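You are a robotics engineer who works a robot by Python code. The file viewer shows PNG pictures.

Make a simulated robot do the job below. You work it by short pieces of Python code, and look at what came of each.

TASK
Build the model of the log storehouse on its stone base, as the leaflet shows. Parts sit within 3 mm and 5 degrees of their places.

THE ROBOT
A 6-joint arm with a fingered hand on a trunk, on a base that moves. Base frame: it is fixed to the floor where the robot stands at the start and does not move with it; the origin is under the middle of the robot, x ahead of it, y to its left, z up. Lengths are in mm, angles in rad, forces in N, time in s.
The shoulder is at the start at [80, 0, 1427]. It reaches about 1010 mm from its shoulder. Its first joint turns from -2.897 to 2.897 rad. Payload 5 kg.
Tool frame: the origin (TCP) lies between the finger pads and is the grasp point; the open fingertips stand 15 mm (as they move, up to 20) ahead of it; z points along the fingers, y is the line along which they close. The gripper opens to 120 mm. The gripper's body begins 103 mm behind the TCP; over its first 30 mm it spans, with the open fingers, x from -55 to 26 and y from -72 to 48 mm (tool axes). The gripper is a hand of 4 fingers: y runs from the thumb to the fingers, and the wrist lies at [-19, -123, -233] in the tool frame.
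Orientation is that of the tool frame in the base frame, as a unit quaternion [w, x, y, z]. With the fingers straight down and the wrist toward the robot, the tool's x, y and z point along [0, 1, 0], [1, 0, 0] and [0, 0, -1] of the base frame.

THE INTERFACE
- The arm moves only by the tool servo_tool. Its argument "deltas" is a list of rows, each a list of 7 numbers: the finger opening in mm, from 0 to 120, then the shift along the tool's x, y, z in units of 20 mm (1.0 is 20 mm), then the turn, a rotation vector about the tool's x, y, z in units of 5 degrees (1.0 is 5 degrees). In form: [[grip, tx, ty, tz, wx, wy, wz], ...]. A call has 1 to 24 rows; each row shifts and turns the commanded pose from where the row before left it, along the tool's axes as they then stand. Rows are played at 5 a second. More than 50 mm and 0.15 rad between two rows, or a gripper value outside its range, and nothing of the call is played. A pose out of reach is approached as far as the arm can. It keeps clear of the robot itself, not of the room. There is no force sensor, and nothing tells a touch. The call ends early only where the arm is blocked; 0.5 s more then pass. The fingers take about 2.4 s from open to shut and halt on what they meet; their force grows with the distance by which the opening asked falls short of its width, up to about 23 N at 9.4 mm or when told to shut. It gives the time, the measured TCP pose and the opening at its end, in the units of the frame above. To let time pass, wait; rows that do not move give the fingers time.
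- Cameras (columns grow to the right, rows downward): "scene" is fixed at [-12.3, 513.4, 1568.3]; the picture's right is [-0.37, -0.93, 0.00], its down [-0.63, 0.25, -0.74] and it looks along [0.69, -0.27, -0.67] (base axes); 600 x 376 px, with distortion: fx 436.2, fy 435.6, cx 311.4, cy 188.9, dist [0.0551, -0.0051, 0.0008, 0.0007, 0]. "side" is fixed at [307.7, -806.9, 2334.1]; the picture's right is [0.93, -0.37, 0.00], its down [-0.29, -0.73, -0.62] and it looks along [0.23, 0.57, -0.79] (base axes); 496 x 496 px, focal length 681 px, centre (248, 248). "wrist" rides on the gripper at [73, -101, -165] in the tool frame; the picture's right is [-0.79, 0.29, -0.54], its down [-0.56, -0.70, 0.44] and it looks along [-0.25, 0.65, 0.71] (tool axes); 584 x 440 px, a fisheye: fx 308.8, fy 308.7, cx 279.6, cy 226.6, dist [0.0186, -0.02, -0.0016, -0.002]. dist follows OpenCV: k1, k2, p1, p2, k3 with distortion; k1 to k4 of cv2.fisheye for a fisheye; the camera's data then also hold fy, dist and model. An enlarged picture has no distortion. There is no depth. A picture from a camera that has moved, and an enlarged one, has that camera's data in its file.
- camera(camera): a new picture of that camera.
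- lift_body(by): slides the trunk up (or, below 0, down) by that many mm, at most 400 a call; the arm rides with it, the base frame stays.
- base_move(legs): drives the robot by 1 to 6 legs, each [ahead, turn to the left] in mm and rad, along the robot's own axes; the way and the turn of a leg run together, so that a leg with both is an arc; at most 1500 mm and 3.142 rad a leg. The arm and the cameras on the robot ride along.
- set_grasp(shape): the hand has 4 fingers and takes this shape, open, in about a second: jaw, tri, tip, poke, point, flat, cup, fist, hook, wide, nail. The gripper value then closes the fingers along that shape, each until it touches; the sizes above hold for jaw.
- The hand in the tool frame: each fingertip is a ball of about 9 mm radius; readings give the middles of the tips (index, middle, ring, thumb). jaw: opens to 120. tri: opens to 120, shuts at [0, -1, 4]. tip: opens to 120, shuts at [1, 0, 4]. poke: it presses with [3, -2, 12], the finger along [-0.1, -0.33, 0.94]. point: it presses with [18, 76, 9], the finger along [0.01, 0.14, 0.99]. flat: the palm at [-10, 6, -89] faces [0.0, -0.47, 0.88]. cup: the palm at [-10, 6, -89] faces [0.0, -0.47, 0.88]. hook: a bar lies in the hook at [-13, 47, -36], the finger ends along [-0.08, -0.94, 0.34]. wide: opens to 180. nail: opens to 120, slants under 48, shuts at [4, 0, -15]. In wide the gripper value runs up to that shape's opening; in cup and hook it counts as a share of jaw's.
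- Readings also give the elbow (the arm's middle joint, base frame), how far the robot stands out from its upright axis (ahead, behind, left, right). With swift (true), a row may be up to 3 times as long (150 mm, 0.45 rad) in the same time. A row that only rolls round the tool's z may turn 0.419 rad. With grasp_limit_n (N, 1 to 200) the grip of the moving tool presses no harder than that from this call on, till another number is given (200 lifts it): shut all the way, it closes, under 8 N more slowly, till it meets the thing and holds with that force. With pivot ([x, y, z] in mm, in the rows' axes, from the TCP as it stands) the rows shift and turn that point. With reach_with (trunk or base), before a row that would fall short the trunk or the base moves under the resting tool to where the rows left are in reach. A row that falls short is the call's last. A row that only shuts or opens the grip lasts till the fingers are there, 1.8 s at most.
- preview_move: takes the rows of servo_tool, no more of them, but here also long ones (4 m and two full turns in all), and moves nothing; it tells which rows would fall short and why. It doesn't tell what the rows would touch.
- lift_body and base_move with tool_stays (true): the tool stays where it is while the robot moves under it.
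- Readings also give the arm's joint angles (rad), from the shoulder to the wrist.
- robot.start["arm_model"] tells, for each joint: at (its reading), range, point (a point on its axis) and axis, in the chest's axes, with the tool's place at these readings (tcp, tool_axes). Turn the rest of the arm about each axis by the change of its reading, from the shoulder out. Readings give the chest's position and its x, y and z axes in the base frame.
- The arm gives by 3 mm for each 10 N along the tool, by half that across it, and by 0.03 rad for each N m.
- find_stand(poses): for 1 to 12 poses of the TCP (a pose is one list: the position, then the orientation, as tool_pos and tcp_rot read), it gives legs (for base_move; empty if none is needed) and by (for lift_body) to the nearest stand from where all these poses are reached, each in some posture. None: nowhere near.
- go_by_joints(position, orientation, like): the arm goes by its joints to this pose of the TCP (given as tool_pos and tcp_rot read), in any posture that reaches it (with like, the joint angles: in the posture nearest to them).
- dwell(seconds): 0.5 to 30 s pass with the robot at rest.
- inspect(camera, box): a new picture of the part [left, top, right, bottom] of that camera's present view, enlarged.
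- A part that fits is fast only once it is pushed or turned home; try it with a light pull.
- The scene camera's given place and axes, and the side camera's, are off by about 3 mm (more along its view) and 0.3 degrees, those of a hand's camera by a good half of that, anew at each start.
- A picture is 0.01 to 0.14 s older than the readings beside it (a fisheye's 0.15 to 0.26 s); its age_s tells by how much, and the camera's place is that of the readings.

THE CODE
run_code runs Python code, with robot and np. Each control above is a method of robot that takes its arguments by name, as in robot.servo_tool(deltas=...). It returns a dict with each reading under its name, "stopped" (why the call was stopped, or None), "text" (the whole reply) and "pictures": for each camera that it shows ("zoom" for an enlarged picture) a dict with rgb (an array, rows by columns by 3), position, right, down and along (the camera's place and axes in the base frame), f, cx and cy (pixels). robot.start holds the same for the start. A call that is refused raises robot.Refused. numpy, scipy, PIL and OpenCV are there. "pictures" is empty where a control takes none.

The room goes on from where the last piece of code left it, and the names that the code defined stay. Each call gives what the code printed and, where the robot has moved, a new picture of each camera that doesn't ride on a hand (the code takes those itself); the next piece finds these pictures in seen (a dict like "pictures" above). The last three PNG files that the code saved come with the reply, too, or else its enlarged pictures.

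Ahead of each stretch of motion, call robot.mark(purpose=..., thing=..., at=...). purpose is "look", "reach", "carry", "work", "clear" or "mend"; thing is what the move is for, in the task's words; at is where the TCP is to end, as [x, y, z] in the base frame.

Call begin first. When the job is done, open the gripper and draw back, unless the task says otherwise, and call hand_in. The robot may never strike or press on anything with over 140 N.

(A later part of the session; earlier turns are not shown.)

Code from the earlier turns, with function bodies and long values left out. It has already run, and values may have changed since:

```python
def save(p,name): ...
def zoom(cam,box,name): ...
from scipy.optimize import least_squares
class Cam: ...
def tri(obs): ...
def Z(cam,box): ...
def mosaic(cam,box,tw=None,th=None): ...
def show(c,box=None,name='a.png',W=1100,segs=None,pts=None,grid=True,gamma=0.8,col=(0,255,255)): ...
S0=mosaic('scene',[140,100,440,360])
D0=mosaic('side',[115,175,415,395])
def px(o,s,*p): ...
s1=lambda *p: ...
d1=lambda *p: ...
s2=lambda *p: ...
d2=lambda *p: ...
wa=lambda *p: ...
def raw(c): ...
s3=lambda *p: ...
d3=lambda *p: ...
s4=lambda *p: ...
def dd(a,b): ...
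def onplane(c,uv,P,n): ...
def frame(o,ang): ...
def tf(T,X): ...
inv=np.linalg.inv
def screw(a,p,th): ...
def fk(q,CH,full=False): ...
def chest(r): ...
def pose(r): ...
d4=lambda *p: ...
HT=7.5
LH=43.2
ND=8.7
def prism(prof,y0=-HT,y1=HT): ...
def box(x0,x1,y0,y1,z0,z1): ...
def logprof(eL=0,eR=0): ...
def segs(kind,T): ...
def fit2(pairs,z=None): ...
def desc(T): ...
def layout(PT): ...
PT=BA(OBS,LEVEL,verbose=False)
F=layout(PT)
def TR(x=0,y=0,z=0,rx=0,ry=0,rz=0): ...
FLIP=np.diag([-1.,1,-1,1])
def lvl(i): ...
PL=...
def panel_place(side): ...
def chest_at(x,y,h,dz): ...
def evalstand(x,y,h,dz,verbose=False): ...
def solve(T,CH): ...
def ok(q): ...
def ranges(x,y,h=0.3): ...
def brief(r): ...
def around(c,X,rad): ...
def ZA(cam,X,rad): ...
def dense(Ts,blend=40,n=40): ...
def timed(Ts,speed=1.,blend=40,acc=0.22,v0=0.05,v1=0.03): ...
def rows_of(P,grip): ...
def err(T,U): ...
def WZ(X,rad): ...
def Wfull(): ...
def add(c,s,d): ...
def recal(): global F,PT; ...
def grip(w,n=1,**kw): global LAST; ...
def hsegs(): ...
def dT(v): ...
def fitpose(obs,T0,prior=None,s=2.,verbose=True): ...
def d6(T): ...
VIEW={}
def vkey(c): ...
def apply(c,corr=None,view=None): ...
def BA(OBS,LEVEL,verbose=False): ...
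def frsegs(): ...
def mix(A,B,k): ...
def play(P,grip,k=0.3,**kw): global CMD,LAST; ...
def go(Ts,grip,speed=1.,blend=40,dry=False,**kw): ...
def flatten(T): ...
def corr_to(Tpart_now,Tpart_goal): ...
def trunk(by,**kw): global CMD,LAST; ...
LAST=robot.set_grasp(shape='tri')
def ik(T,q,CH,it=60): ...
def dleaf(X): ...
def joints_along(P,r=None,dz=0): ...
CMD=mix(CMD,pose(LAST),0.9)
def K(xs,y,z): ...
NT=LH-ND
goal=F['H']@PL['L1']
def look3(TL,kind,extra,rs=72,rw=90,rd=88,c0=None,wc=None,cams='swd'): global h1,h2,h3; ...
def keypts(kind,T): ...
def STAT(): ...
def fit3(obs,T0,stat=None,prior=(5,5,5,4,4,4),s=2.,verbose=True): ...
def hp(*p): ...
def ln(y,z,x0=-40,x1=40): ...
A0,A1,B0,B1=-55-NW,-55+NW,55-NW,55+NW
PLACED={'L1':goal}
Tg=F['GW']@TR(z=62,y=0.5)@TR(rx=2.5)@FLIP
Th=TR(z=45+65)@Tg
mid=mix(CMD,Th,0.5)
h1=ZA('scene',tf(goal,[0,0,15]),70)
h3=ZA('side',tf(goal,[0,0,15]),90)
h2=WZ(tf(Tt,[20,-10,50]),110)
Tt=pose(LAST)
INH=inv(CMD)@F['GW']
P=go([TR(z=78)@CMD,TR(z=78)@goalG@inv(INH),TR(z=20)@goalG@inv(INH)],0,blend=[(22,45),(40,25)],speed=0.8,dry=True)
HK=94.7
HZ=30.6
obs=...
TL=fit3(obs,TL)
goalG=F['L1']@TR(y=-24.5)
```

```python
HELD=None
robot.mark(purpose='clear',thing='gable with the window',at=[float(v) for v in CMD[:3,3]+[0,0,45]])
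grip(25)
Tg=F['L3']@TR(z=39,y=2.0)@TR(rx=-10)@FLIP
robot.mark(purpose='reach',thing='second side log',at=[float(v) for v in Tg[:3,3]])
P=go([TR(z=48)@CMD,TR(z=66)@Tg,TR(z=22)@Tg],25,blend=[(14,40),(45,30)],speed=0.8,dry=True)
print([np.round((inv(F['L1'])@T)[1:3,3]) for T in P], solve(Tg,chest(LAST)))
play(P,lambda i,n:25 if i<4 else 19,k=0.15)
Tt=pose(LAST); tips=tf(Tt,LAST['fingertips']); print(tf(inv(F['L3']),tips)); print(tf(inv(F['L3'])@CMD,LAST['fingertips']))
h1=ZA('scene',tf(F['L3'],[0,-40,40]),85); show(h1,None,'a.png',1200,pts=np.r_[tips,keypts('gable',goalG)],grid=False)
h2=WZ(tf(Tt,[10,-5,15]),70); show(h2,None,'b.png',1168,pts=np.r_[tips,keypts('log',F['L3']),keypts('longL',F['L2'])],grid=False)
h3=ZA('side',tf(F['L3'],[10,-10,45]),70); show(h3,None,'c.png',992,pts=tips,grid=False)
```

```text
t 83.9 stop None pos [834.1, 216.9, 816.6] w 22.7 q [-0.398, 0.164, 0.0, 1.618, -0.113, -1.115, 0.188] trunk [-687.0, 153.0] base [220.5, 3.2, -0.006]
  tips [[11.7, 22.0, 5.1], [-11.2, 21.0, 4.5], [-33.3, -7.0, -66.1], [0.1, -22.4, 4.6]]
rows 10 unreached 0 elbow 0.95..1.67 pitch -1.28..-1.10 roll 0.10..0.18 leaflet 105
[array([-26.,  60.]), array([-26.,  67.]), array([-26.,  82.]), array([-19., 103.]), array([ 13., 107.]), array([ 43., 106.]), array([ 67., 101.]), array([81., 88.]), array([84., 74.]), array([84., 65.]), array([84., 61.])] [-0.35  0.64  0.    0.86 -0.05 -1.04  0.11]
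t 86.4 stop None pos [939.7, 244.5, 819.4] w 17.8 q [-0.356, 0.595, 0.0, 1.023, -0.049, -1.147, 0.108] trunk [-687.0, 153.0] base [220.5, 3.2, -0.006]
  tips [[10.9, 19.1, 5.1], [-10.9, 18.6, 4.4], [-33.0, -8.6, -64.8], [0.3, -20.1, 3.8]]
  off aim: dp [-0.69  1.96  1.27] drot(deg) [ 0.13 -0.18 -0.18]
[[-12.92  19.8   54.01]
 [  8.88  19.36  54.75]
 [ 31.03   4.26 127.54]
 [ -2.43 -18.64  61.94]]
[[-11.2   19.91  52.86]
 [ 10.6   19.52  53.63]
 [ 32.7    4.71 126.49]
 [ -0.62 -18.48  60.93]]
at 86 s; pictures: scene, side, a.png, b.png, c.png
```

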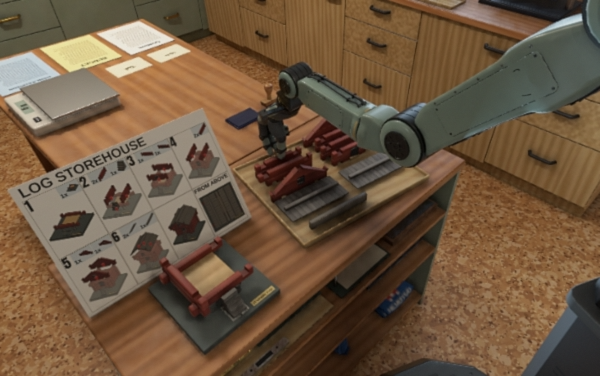

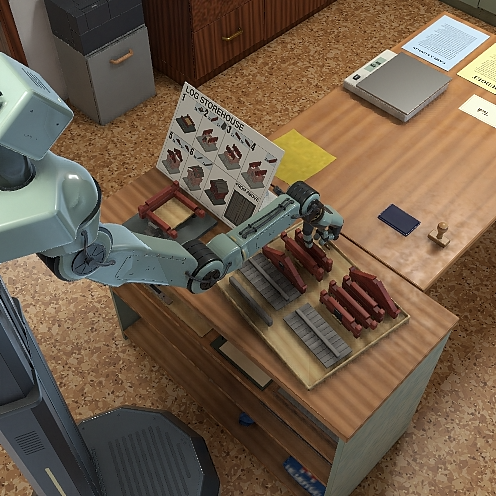

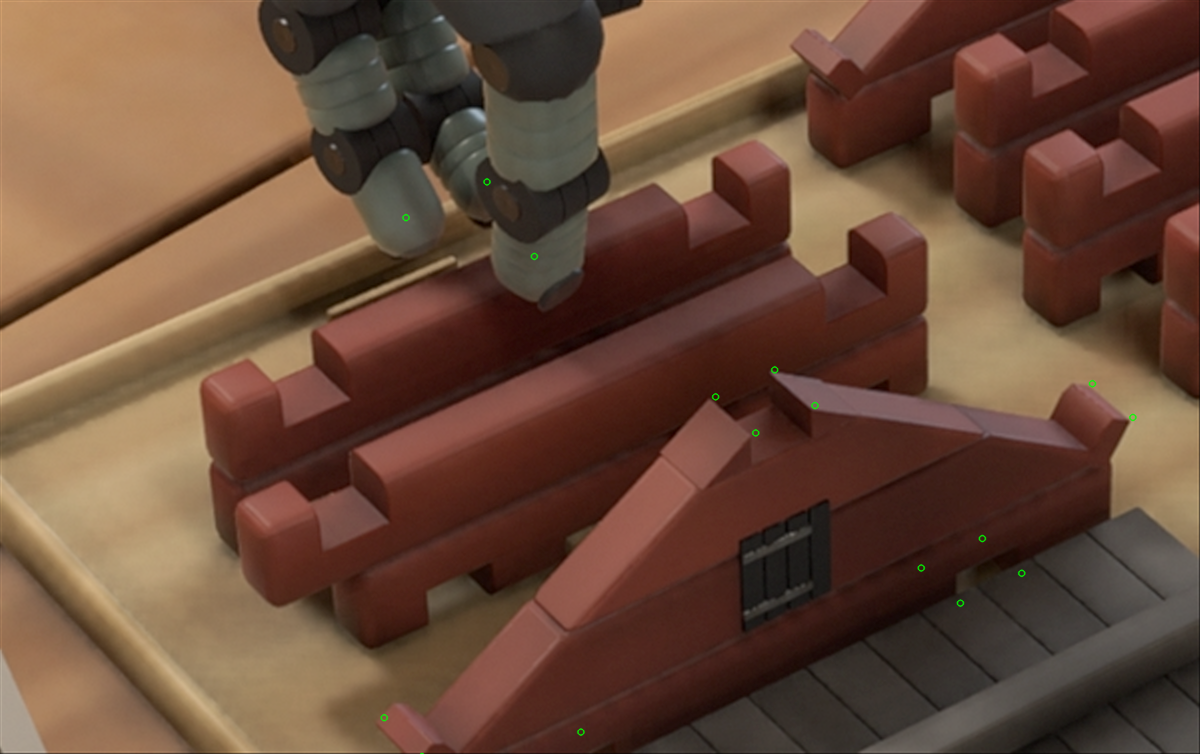

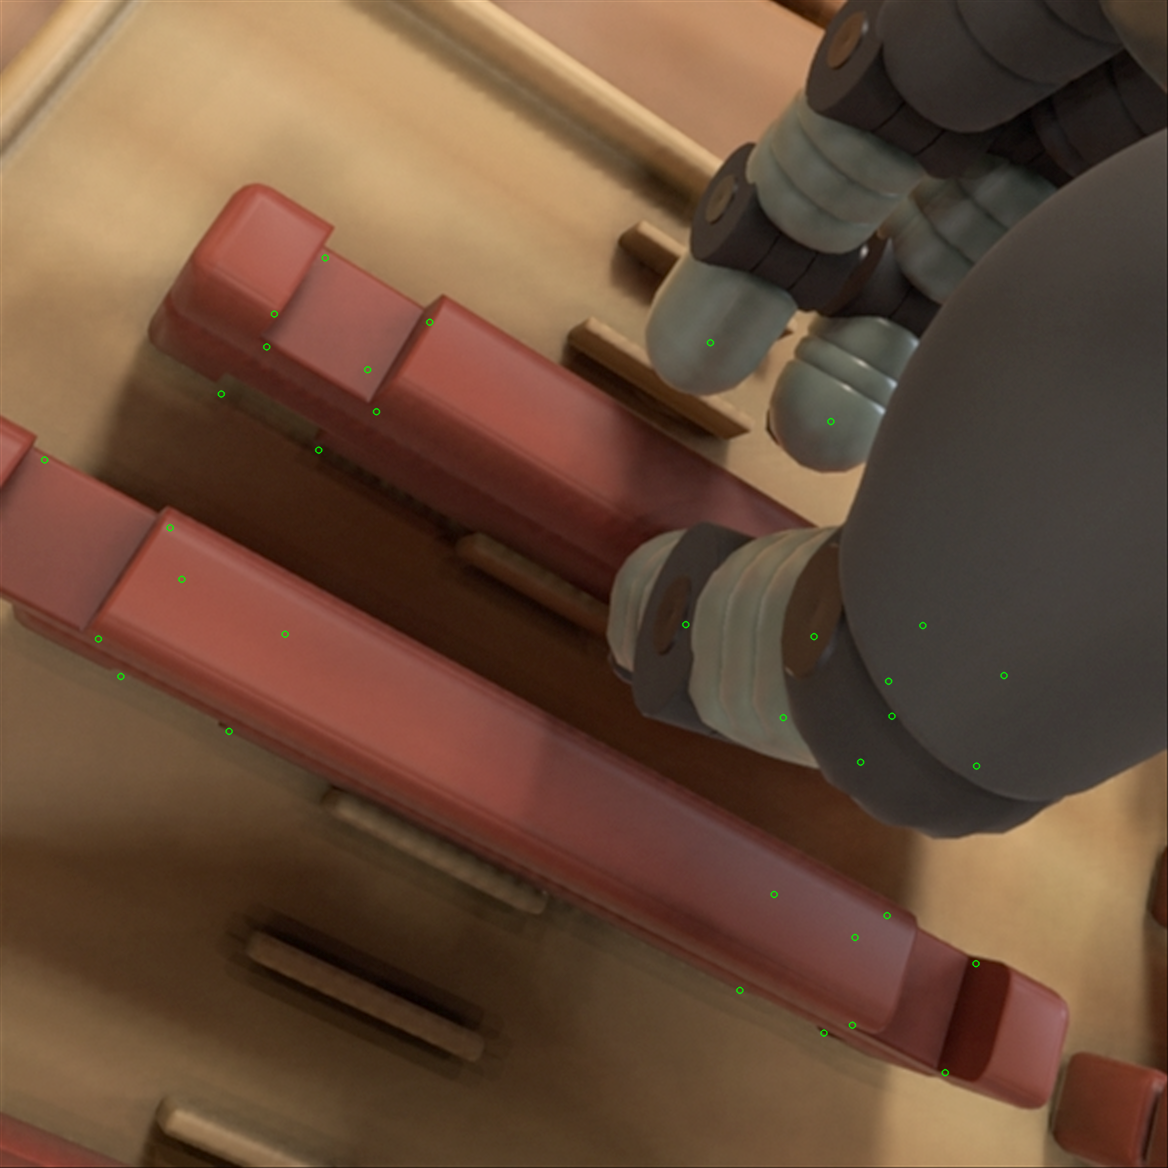

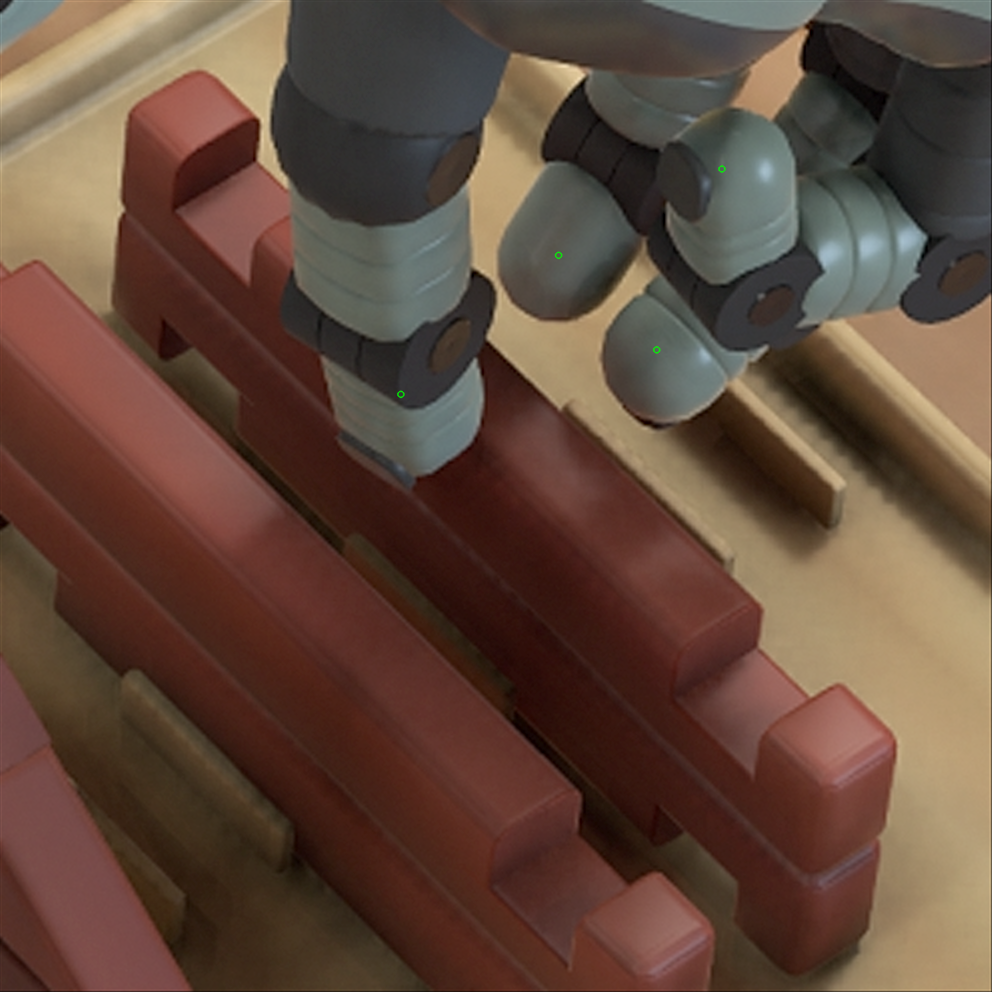

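```python
Tg=F['L3']@TR(z=39,y=2.8,x=0.5)@TR(rx=-10)@FLIP
go([TR(z=12)@Tg,Tg],19,speed=0.2,blend=6,k=0.05)
Tt=pose(LAST); print(tf(inv(F['L3'])@Tt,LAST['fingertips']))
dz=Tt[2,3]-CMD[2,3]
if dz<2.5:
    grip(0,grasp_limit_n=8); print(tf(inv(F['L3'])@pose(LAST),LAST['fingertips']))
h3=ZA('side',tf(F['L3'],[10,-10,35]),70); show(h3,None,'c.png',992,segs=np.r_[segs('log',F['L3']),segs('longL',F['L2'])],grid=False)
```

```text
rows 4 unreached 0 elbow 0.86..0.95 pitch -1.12..-1.04 roll 0.10..0.10 leaflet 98
t 87.6 stop None pos [940.3, 241.9, 796.1] w 17.8 q [-0.353, 0.606, 0.0, 0.934, -0.049, -1.066, 0.108] trunk [-687.0, 153.0] base [220.5, 3.2, -0.006]
  tips [[10.9, 19.1, 5.1], [-10.9, 18.6, 4.4], [-33.0, -8.6, -64.8], [0.3, -20.1, 3.8]]
  off aim: dp [-0.99 -0.36 -0.03] drot(deg) [ 0.13 -0.18 -0.18]
[[-10.26  19.74  30.71]
 [ 11.54  19.3   31.45]
 [ 33.7    4.2  104.24]
 [  0.24 -18.7   38.64]]
t 88.9 stop None pos [940.3, 242.0, 796.3] w 10.0 q [-0.353, 0.606, 0.0, 0.935, -0.049, -1.068, 0.11] trunk [-687.0, 153.0] base [220.5, 3.2, -0.006]
  tips [[11.9, 14.9, 5.0], [-12.6, 16.1, 4.9], [-32.8, -7.6, -71.9], [0.3, -15.2, 4.0]]
[[-11.37  15.64  31.72]
 [ 13.14  16.77  31.58]
 [ 33.42   6.42 111.27]
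 [  0.15 -13.88  37.81]]
at 89 s; pictures: scene, side, c.png
```

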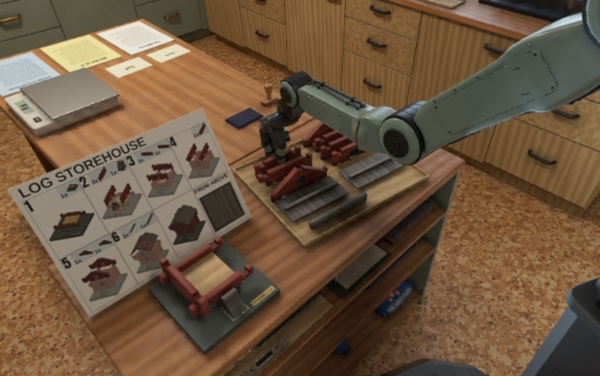

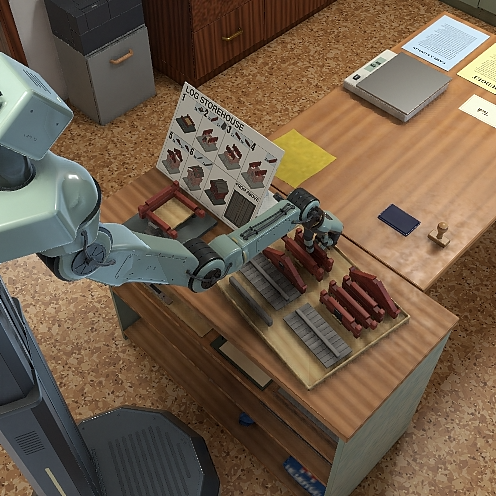

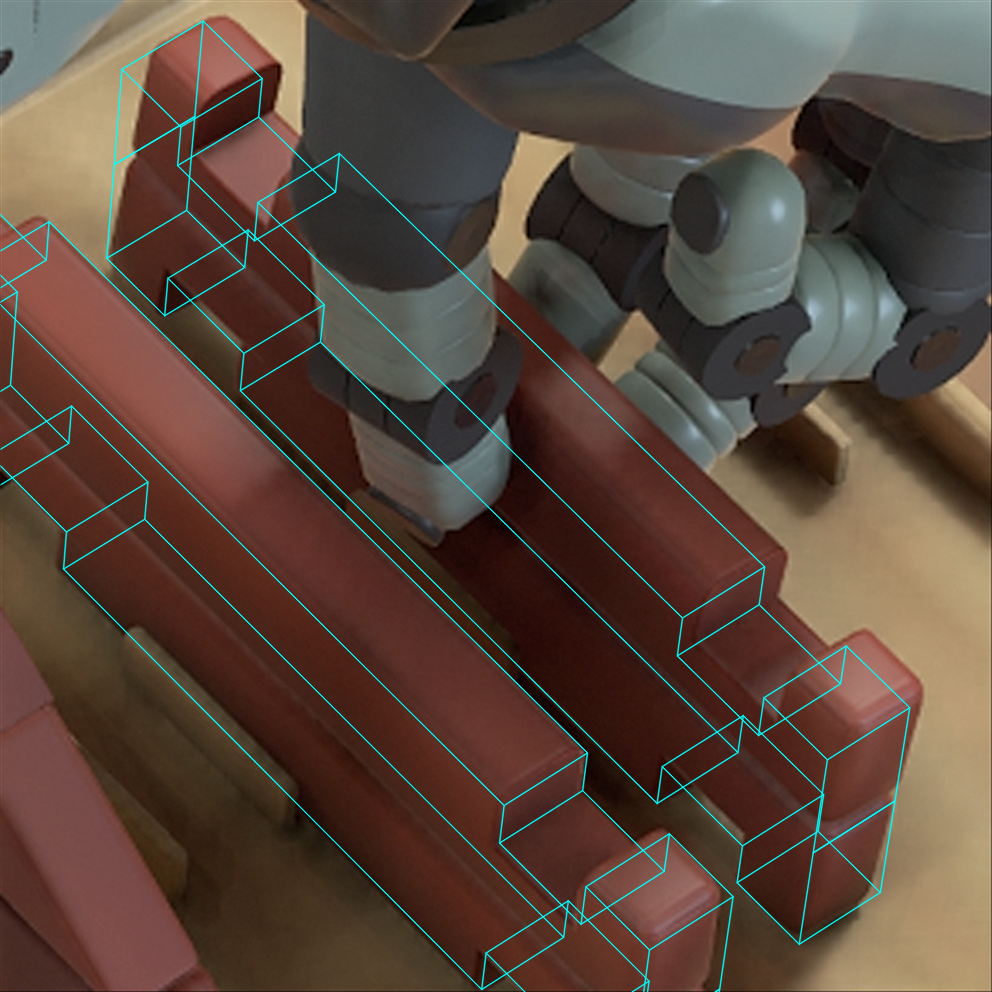

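```python
INH=inv(CMD)@F['L3']@TR(rx=-5); HELD=('log',INH)
goal=F['H']@PL['L3']; Tp=goal@inv(INH)
robot.mark(purpose='carry',thing='second side log',at=[float(v) for v in Tp[:3,3]])
mid=mix(CMD,Tp,0.45); mid[:3,3]=[760,320,900]
P=go([TR(z=100)@CMD,mid,TR(z=58)@Tp,TR(z=26)@Tp],0,blend=[(35,60),150,(70,25)],dry=True)
print([(round(T[0,3]),round(segs('log',T@INH)[...,2].min())) for T in P])
play(P,0,k=0.15)
Tt=pose(LAST); TL=CMD@INH
look3(TL,'log',None,rs=72)
```

```text
rows 21 unreached 0 elbow 0.86..1.62 pitch -1.66..-1.04 roll -1.14..0.10 leaflet 49
[(941, 756), (941, 764), (941, 781), (941, 808), (935, 842), (905, 856), (875, 857), (844, 858), (816, 858), (789, 858), (764, 858), (741, 858), (720, 857), (700, 857), (682, 856), (666, 856), (653, 855), (641, 853), (632, 848), (626, 837), (626, 827), (626, 823)]
t 93.6 stop None pos [625.8, 463.3, 860.8] w 10.4 q [-0.785, 0.422, 0.0, 1.417, 0.517, -1.614, -1.124] trunk [-687.0, 153.0] base [220.5, 3.2, -0.006]
  tips [[11.9, 14.9, 5.0], [-12.6, 16.1, 4.9], [-33.2, -5.3, -77.6], [0.3, -15.2, 4.0]]
  off aim: dp [ 0.11  0.18 -1.35] drot(deg) [-0.29  0.05  0.07]
at 94 s; pictures: scene, side, a.png, b.png, c.png
```

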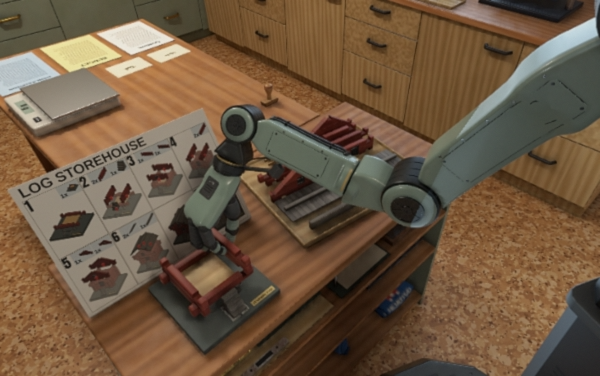

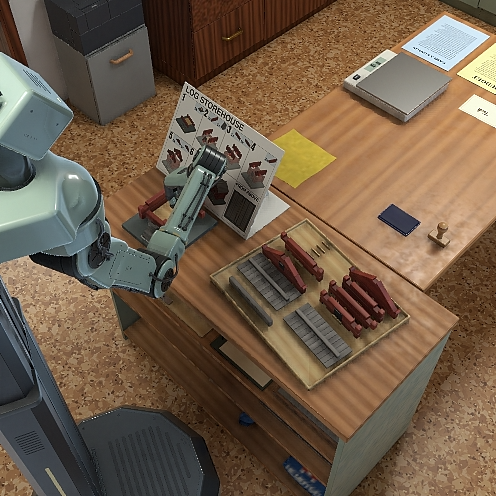

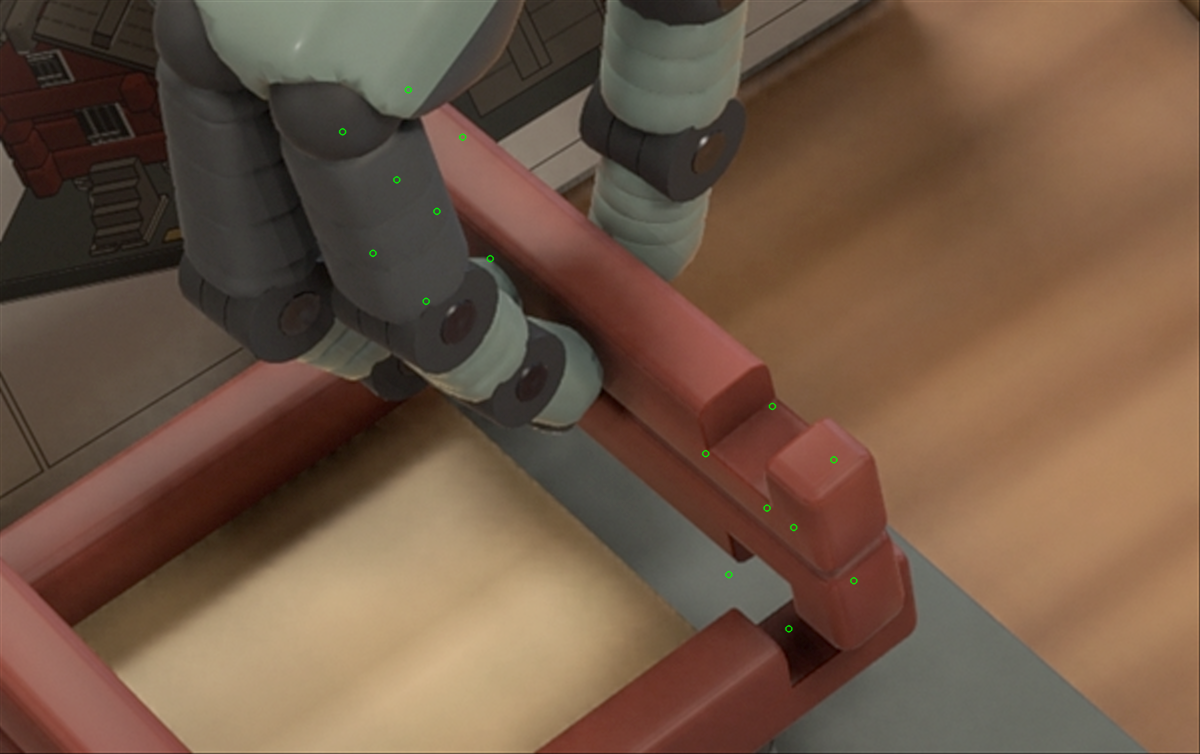

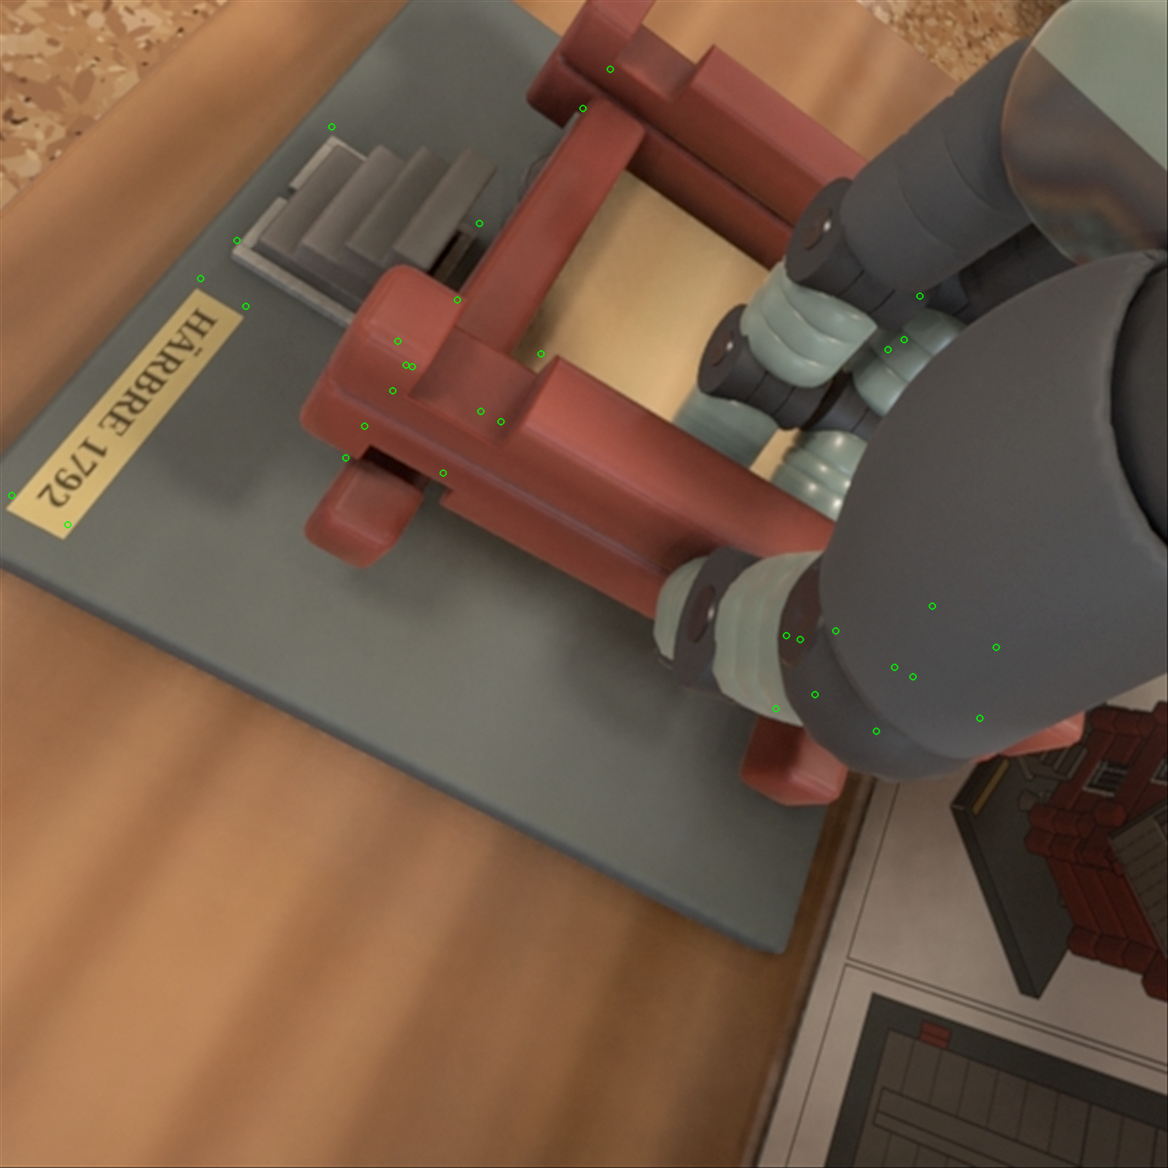

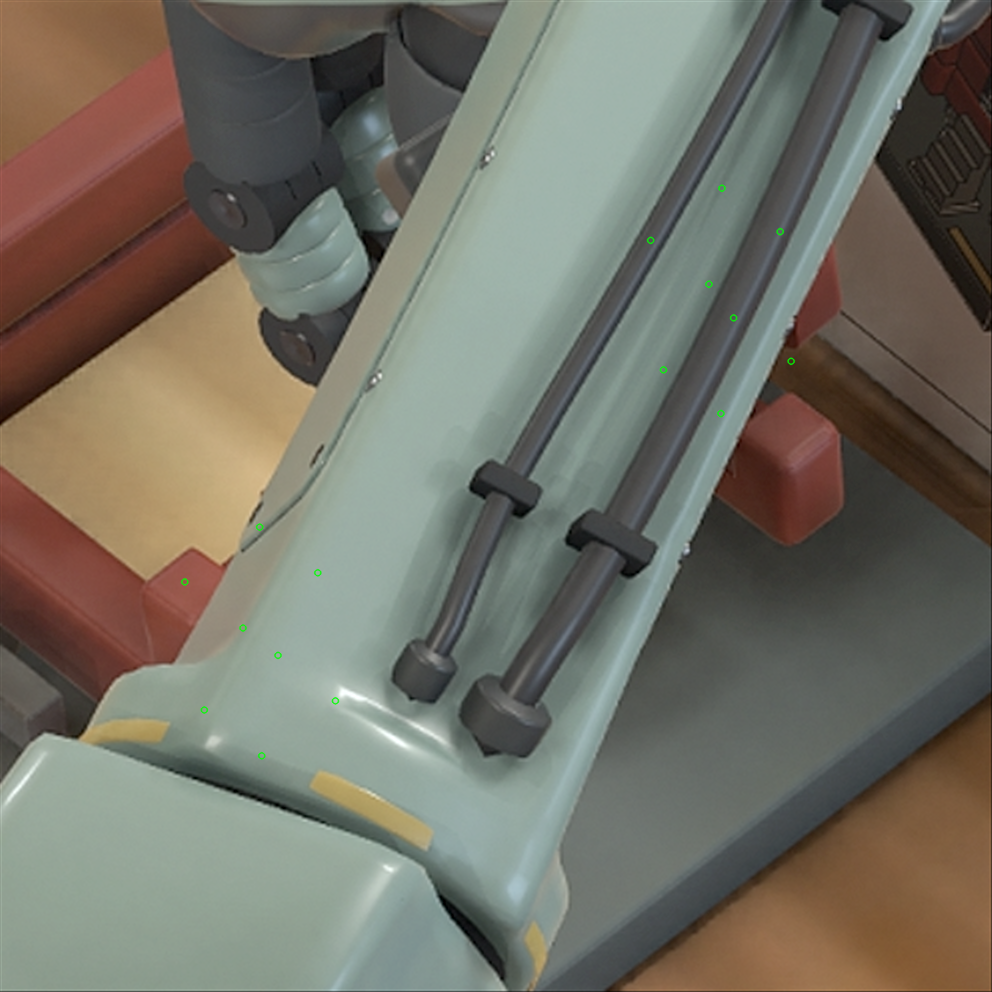

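```python
from scipy.ndimage import map_coordinates, gaussian_filter
def edge(c,p,q,s=2.,w=3.0,ridge=False):
    p=np.array(p,float)/s;q=np.array(q,float)/s; d=q-p; L=np.linalg.norm(d); d/=L; n=np.array([-d[1],d[0]])
    t=np.linspace(0,L,int(L)); o=np.arange(-w-2,w+2.01,0.25)
    XY=p+t[:,None,None]*d+o[None,:,None]*n
    im=gaussian_filter(c.rgb.astype(float),(0.7,0.7,0))
    S=np.stack([map_coordinates(im[...,k],[XY[...,1],XY[...,0]],order=3) for k in range(3)],-1); S=gaussian_filter(S,(3,0,0))
    G=-S.mean(-1)+gaussian_filter(S.mean(-1),(0,10)) if ridge else np.linalg.norm(np.gradient(S,axis=1),axis=-1)
    G[:,np.abs(o)>w]=-1e9; j=G.argmax(1); jj=np.clip(j,1,len(o)-2); i=np.arange(len(t))
    den=G[i,jj-1]-2*G[i,jj]+G[i,jj+1]; off=o[jj]+np.clip(0.125*(G[i,jj-1]-G[i,jj+1])/np.where(np.abs(den)<1e-9,-1,den),-.25,.25)
    so=least_squares(lambda v:v[0]+v[1]*t/L-off,[np.median(off),0],loss='cauchy',f_scale=0.2)
    mad=np.median(np.abs(so.fun)); print('  edge',c.name,'offs',so.x.round(2),'mad %.2f'%mad)
    return ('dir',(p+n*so.x[0])*s,(q+n*(so.x[0]+so.x[1]))*s,mad)
def fit3(obs,T0,stat=None,dirs=(),prior=(5,5,5,4,4,4),s=2.,verbose=True,axis=0):
    wc=[c for c,_ in obs+(stat or []) if c.name=='wrist']+[d[0] for d in dirs if d[0].name=='wrist']; key=vkey(wc[0]) if wc else None
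    def one(c,T,L):
        r=[]
        for p,u in L:
            p=np.array(p,float); u=np.array(u,float)/s; X=tf(T,p)
            if p.ndim==1: r+=list((c.proj(X)[0]-u)*((X-c.C)@c.R[2])/c.f)
            else:
                n=np.cross(X[0]-c.C,X[1]-c.C); n/=np.linalg.norm(n); r+=[c.ray(u)[0]@n*np.linalg.norm(X.mean(0)-c.C),0]
        return r
    def res(v):
        view={key:v[6:]} if wc else {}
        for c in wc: apply(c,view=view)
        T=T0@dT(v); r=[]
        for c,L in obs: r+=one(c,T,L)
        for c,L in stat or []: r+=one(c,np.eye(4),L)
        for d in dirs:
            c,e=d[:2]; ax=T[:3,:3]@np.array(d[2],float) if len(d)>2 else T[:3,axis]
            a_,b_=c.ray([e[1]/s,e[2]/s]); n=np.cross(a_,b_); Lm=np.linalg.norm(n)*np.linalg.norm(T[:3,3]-c.C); n/=np.linalg.norm(n)
            r+=[(n@ax)*Lm*0.3/max(0.1,0.08+0.5*e[3]),0]
        return np.r_[np.array(r)/0.3,v[:6]/np.array(prior),v[6:]/np.array([1.5,1.5,1.5,.3,.3,.3])]
    so=least_squares(res,np.zeros(12),loss='soft_l1',f_scale=2)
    r=res(so.x)[:-12]
    if wc: VIEW[key]=so.x[6:].copy()
    if verbose: print('res',np.linalg.norm(r.reshape(-1,2),axis=1).round(1)*0.3,'\n sd',np.sqrt(np.diag(np.linalg.inv(so.jac.T@so.jac)))[:6],'view',so.x[6:])
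    return T0@dT(so.x)
obs=[(h1,[([A1,HT,NT],(710,450)),([A0,HT,NT],(771,504)),([A1,-HT,NT],(777,401)),([A1,HT,0],(737,561)),([A1,HT,ND],(728,532)),([A0,HT,ND],(793,586))]),
     (h2,[([A0,-HT,NT],(412,395)),([A1,-HT,NT],(507,443)),([A0,HT,NT],(459,328)),([A1,HT,NT],(538,375)),([A0,-HT,ND],(373,446)),([A1,-HT,ND],(455,492)),([A1,-HT,0],(441,503))])]
stat=[(h2,[(PT[k],u) for k,u in dict(labFL=(198,289),labBL=(243,317),labFR=(6,509),labBR=(64,539),frFL=(333,136),frFR=(233,252)).items()])]
dirs=[(h1,edge(h1,(458,111),(750,353))),(h1,edge(h1,(585,431),(722,550))),(h2,edge(h2,(570,364),(825,517))),(h2,edge(h2,(452,509),(646,612)))]
TL=fit3(obs,TL,stat,dirs); print('vs goal',d6(inv(goal)@TL)); print('in tool',d6(inv(CMD)@TL@inv(FLIP)))
show(h2,None,'b.png',1168,grid=False,segs=np.r_[segs('log',TL),hsegs(),segs('log',PLACED['L1'])])
```

```text
edge scene offs [ 0.07 -0.5 ] mad 0.06
  edge scene offs [ 0.12 -0.57] mad 0.01
  edge wrist offs [-0.88 -0.04] mad 0.04
  edge wrist offs [0.82 0.8 ] mad 0.01
res [0.24 0.27 0.9  0.15 0.54 0.27 0.24 0.69 0.99 0.45 0.12 0.36 0.51 0.09 0.09 0.21 0.15 0.78 0.42 0.03 0.03 0.03 0.09] 
 sd [0.29 0.29 0.61 0.43 0.23 0.11] view [-2.42  1.72  0.1   0.23 -0.09  0.06]
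vs goal xyz [ 1.53 -1.67 26.84] rxyz [-3.32 -1.2   1.74]
in tool xyz [-1.02  2.31 37.99] rxyz [-1.71 -1.37 -1.62]
at 94 s; pictures: b.png
```

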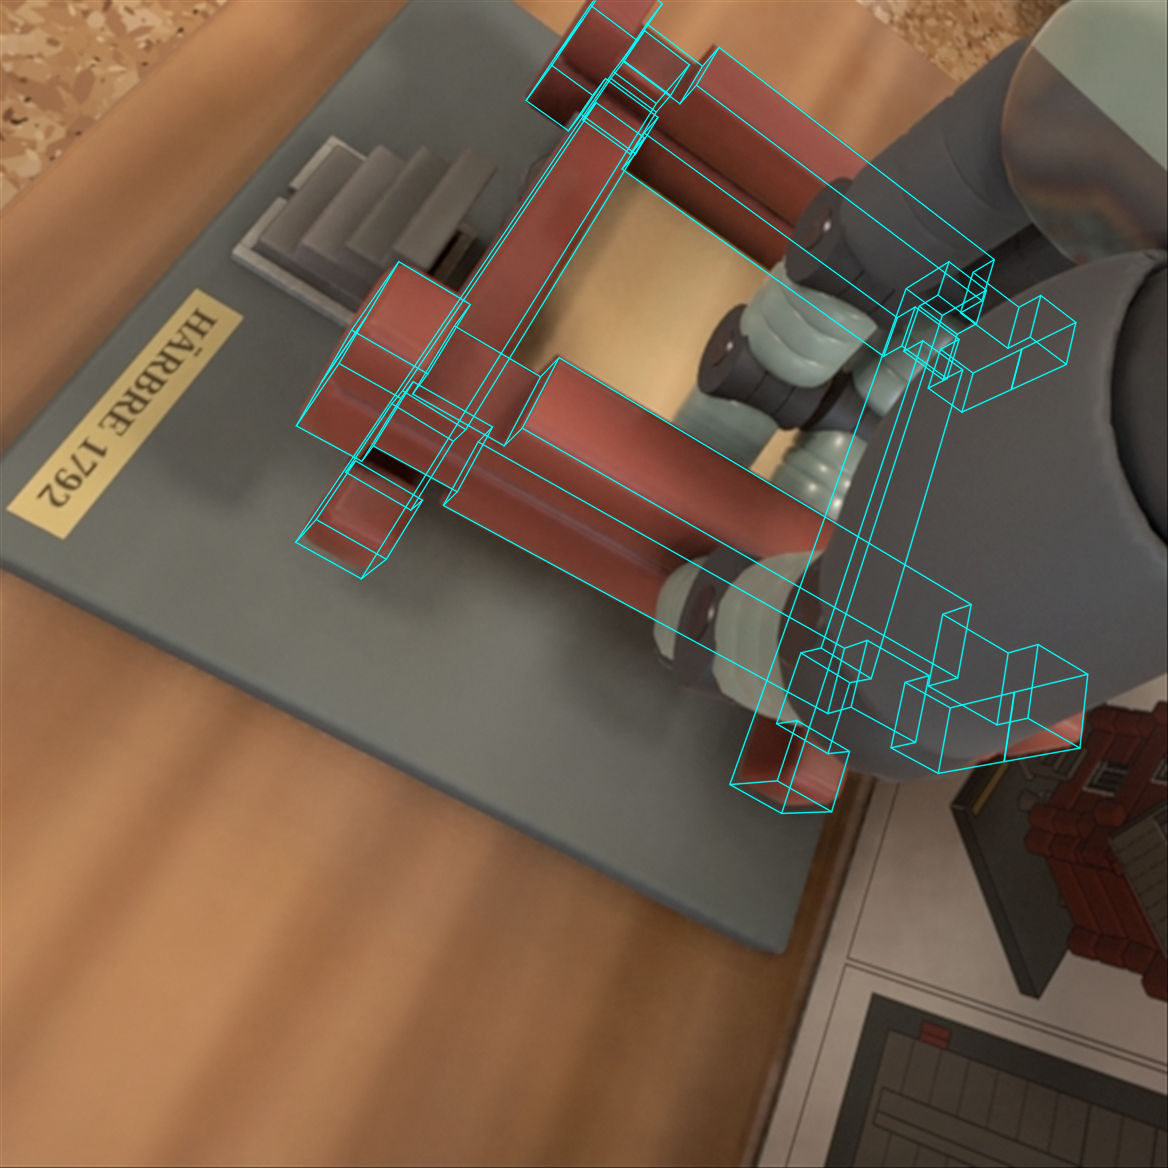

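```python
exp=TR(z=13.5)@goal
Ta=corr_to(TL,exp)
go([TR(z=7)@Ta,Ta],0,speed=0.15,blend=5,k=0.0)
def close2(T,kind,x=-55,z=12,stat=None,rs=26,rw=34):
    global h1,h2
    c0=tf(T,[x,0,z]); pts=keypts(kind,T)
    h1=ZA('scene',c0,rs); show(h1,None,'a.png',1200,grid=False,gamma=0.6,pts=pts)
    h2=WZ(c0,rw); show(h2,None,'b.png',1168,grid=False,gamma=0.6,pts=pts,segs=stat)
close2(exp,'log',stat=hsegs())
```

```text
rows 5 unreached 0 elbow 1.35..1.39 pitch -1.61..-1.56 roll -1.15..-1.14 leaflet 55
t 94.9 stop None pos [625.3, 464.1, 848.2] w 10.4 q [-0.761, 0.405, 0.0, 1.384, 0.572, -1.564, -1.138] trunk [-687.0, 153.0] base [220.5, 3.2, -0.006]
  tips [[11.9, 14.9, 5.0], [-12.6, 16.1, 4.9], [-33.2, -5.3, -77.6], [0.3, -15.2, 4.0]]
  off aim: dp [ 0.03  1.7  -0.42] drot(deg) [-0.13 -0.42  0.27]
at 95 s; pictures: scene, side, a.png, b.png
```

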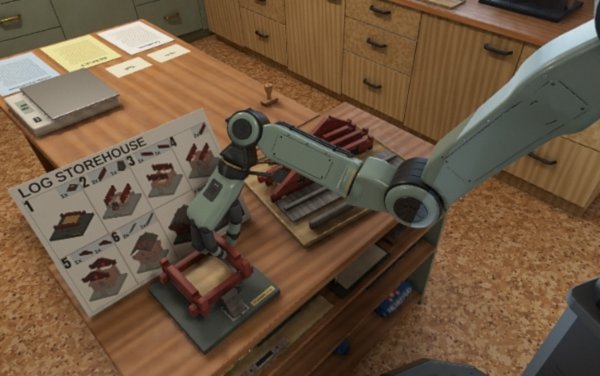

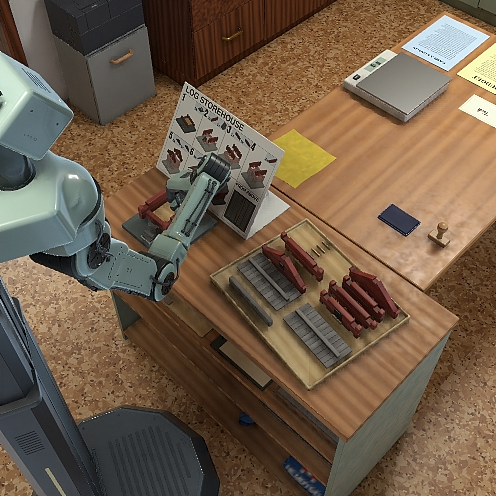

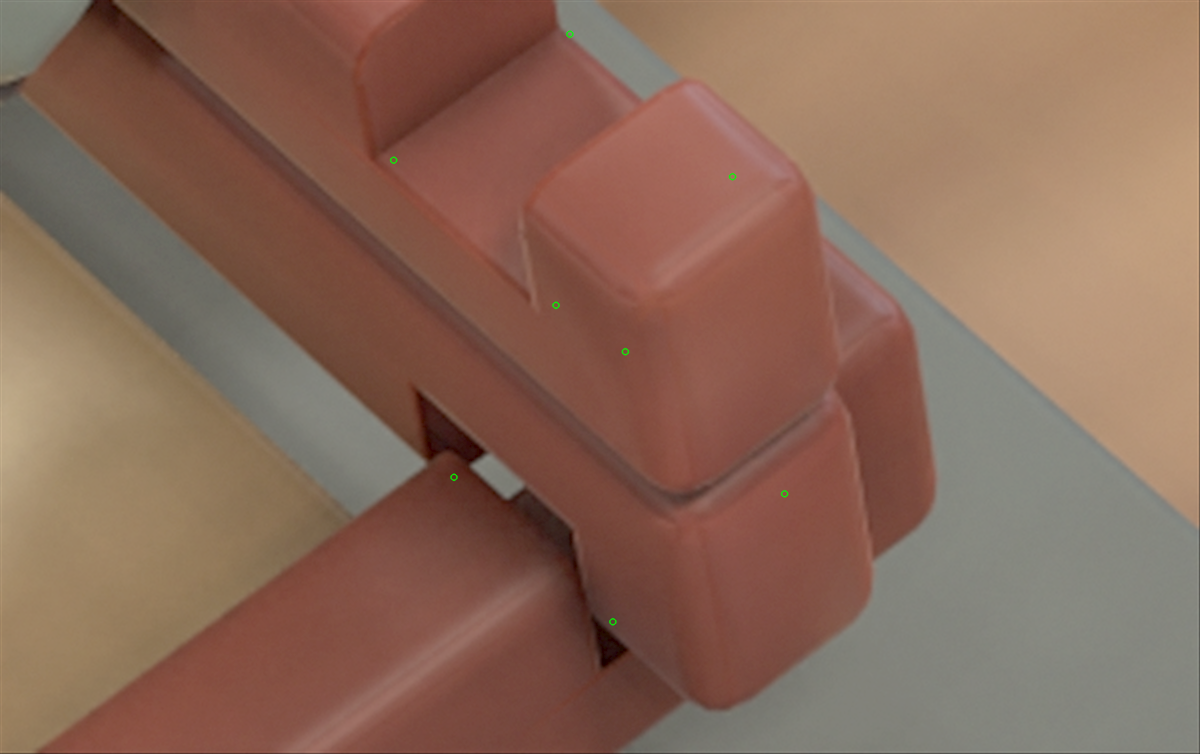

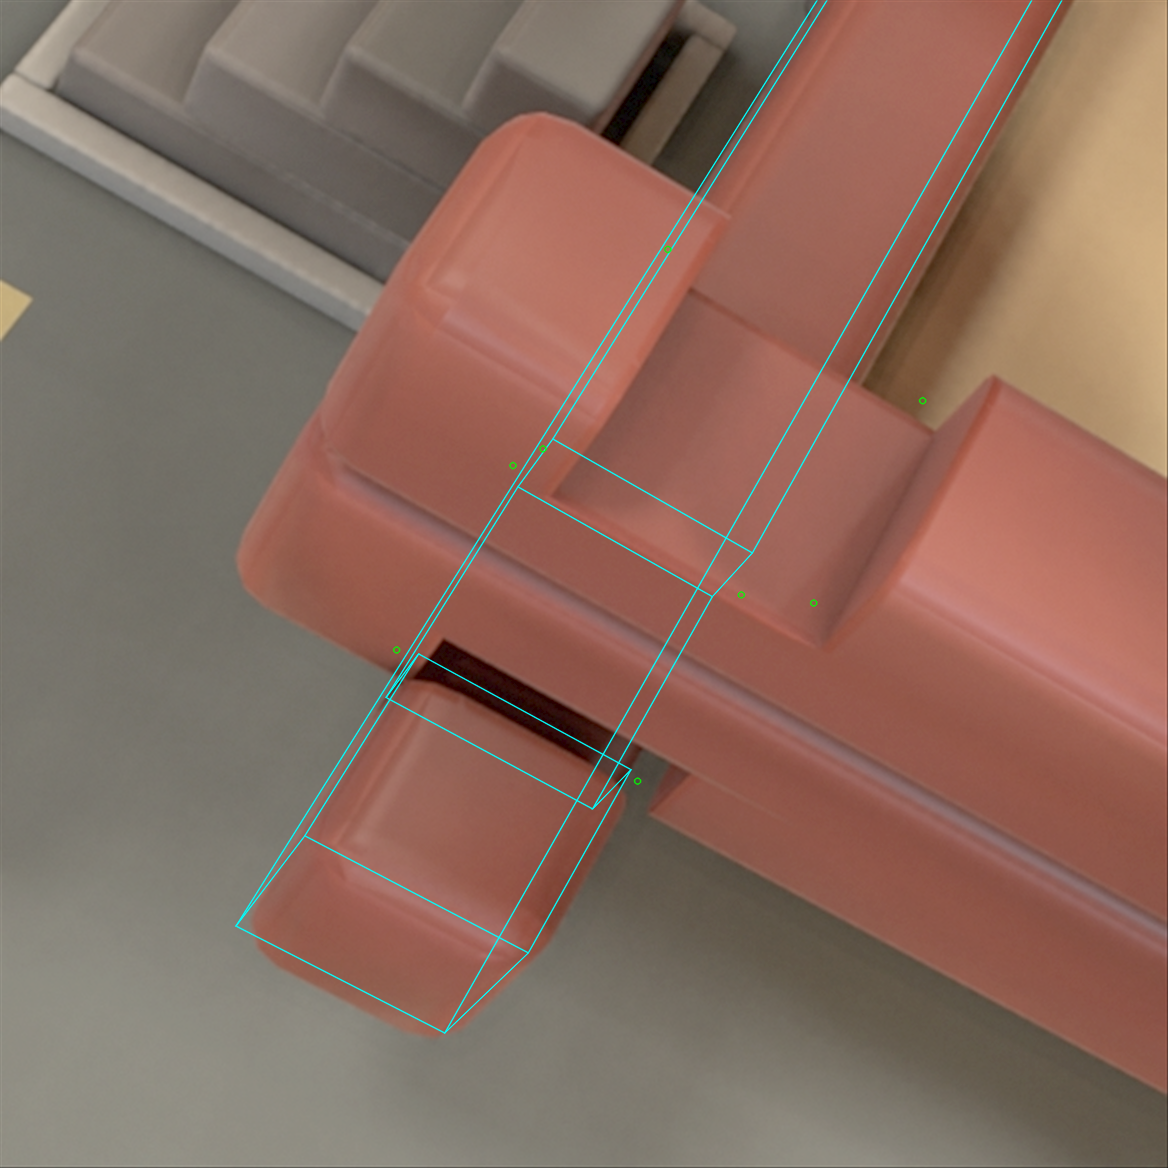

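```python
obs=[(h1,[([A1,HT,NT],(377,158)),([A1,-HT,NT],(556,30)),([A0,HT,NT],(537,308)),([A1,HT,ND],(415,386)),([A0,HT,ND],(576,529))]),
     (h2,[([A0,-HT,NT],(553,496)),([A1,-HT,NT],(824,648)),([A1,HT,NT],(934,431)),([A0,-HT,ND],(443,640)),([A1,-HT,ND],(685,770)),([A1,-HT,0],(651,812))])]
stat=[(h2,[(PT['labBL'],(32,298)),(PT['frBL'],(736,24)),([hp(-40,-47.5,8.7),hp(40,-47.5,8.7)],(864,382)),([hp(-40,-47.5,8.7),hp(40,-47.5,8.7)],(1072,5)),([hp(-40,-47.5,8.7),hp(70,-47.5,8.7)],(590,880))])]
hs=ZA('scene',tf(exp,[0,0,10]),72); hw=WZ(tf(pose(LAST),[15,0,15]),90)
def pl(c,T,y,z,x0,x1): return [tuple(u) for u in c.proj(tf(T,[[x0,y,z],[x1,y,z]]))*2]
dirs=[(hs,edge(hs,*pl(hs,exp,-HT,LH,-42,35),w=7)),(hs,edge(hs,*pl(hs,exp,HT,0,-44,-2),w=7)),(h2,edge(h2,(1000,381),(1165,477))),(h2,edge(h2,(660,819),(1165,1092)))]
TL=fit3(obs,exp,stat,dirs,prior=(2,2,1.5,.7,.7,.7)); print('vs goal',d6(inv(goal)@TL)); print(tf(inv(goal)@TL,[[-55,0,0],[55,0,0]]))
```

```text
edge scene offs [-0.66  0.4 ] mad 0.10
  edge scene offs [-1.64  0.24] mad 0.04
  edge wrist offs [-1.18  0.95] mad 0.03
  edge wrist offs [ 0.82 -0.1 ] mad 0.01
res [0.24 0.21 0.54 0.6  0.72 0.33 0.3  0.39 0.06 0.42 0.06 0.15 0.24 0.15 0.09 0.27 0.06 0.03 0.06 0.09] 
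 sd [0.25 0.27 0.5  0.4  0.26 0.13] view [-1.9   1.69  1.05 -0.16 -0.14 -0.1 ]
vs goal xyz [ 0.8   0.94 14.3 ] rxyz [ 0.32 -0.22 -0.04]
[[-54.2    0.98  14.09]
 [ 55.8    0.9   14.51]]
at 95 s; pictures: 274_zoom.png, 276_zoom.png
```

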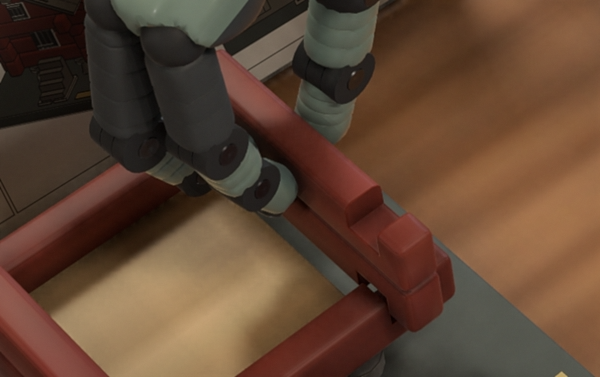

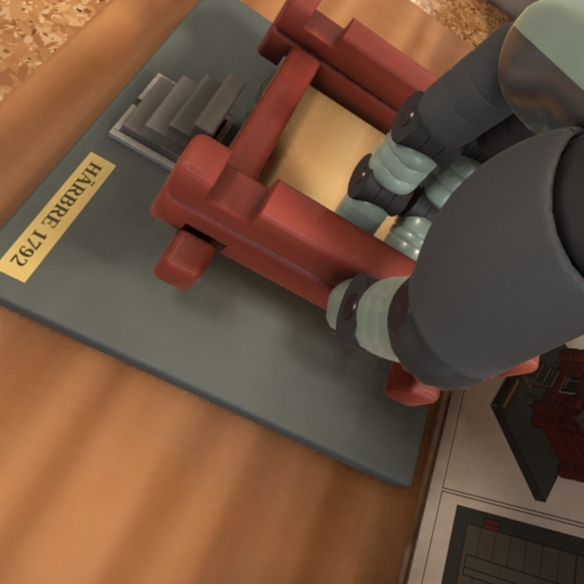

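```python
def sink(TL,goal,z1=12.5,z2=-0.3):
    go([corr_to(TL,TR(z=z1)@goal),corr_to(TL,TR(z=z2)@goal)],0,speed=0.07,blend=1,k=0.0)
sink(TL,goal)
look3(goal,'log',None,rs=60,c0=tf(goal,[-10,0,10]),cams='s')
```

```text
rows 5 unreached 0 elbow 1.31..1.35 pitch -1.56..-1.53 roll -1.17..-1.15 leaflet 48
t 96.2 stop None pos [625.0, 462.2, 834.4] w 11.5 q [-0.761, 0.403, 0.0, 1.349, 0.569, -1.538, -1.155] trunk [-687.0, 153.0] base [220.5, 3.2, -0.006]
  tips [[11.9, 14.9, 5.0], [-11.3, 16.4, 4.2], [-33.2, -5.3, -77.6], [0.3, -15.2, 4.0]]
  off aim: dp [0.04 0.73 0.37] drot(deg) [-0.24 -0.35  0.12]
at 96 s; pictures: scene, side, a.png
```

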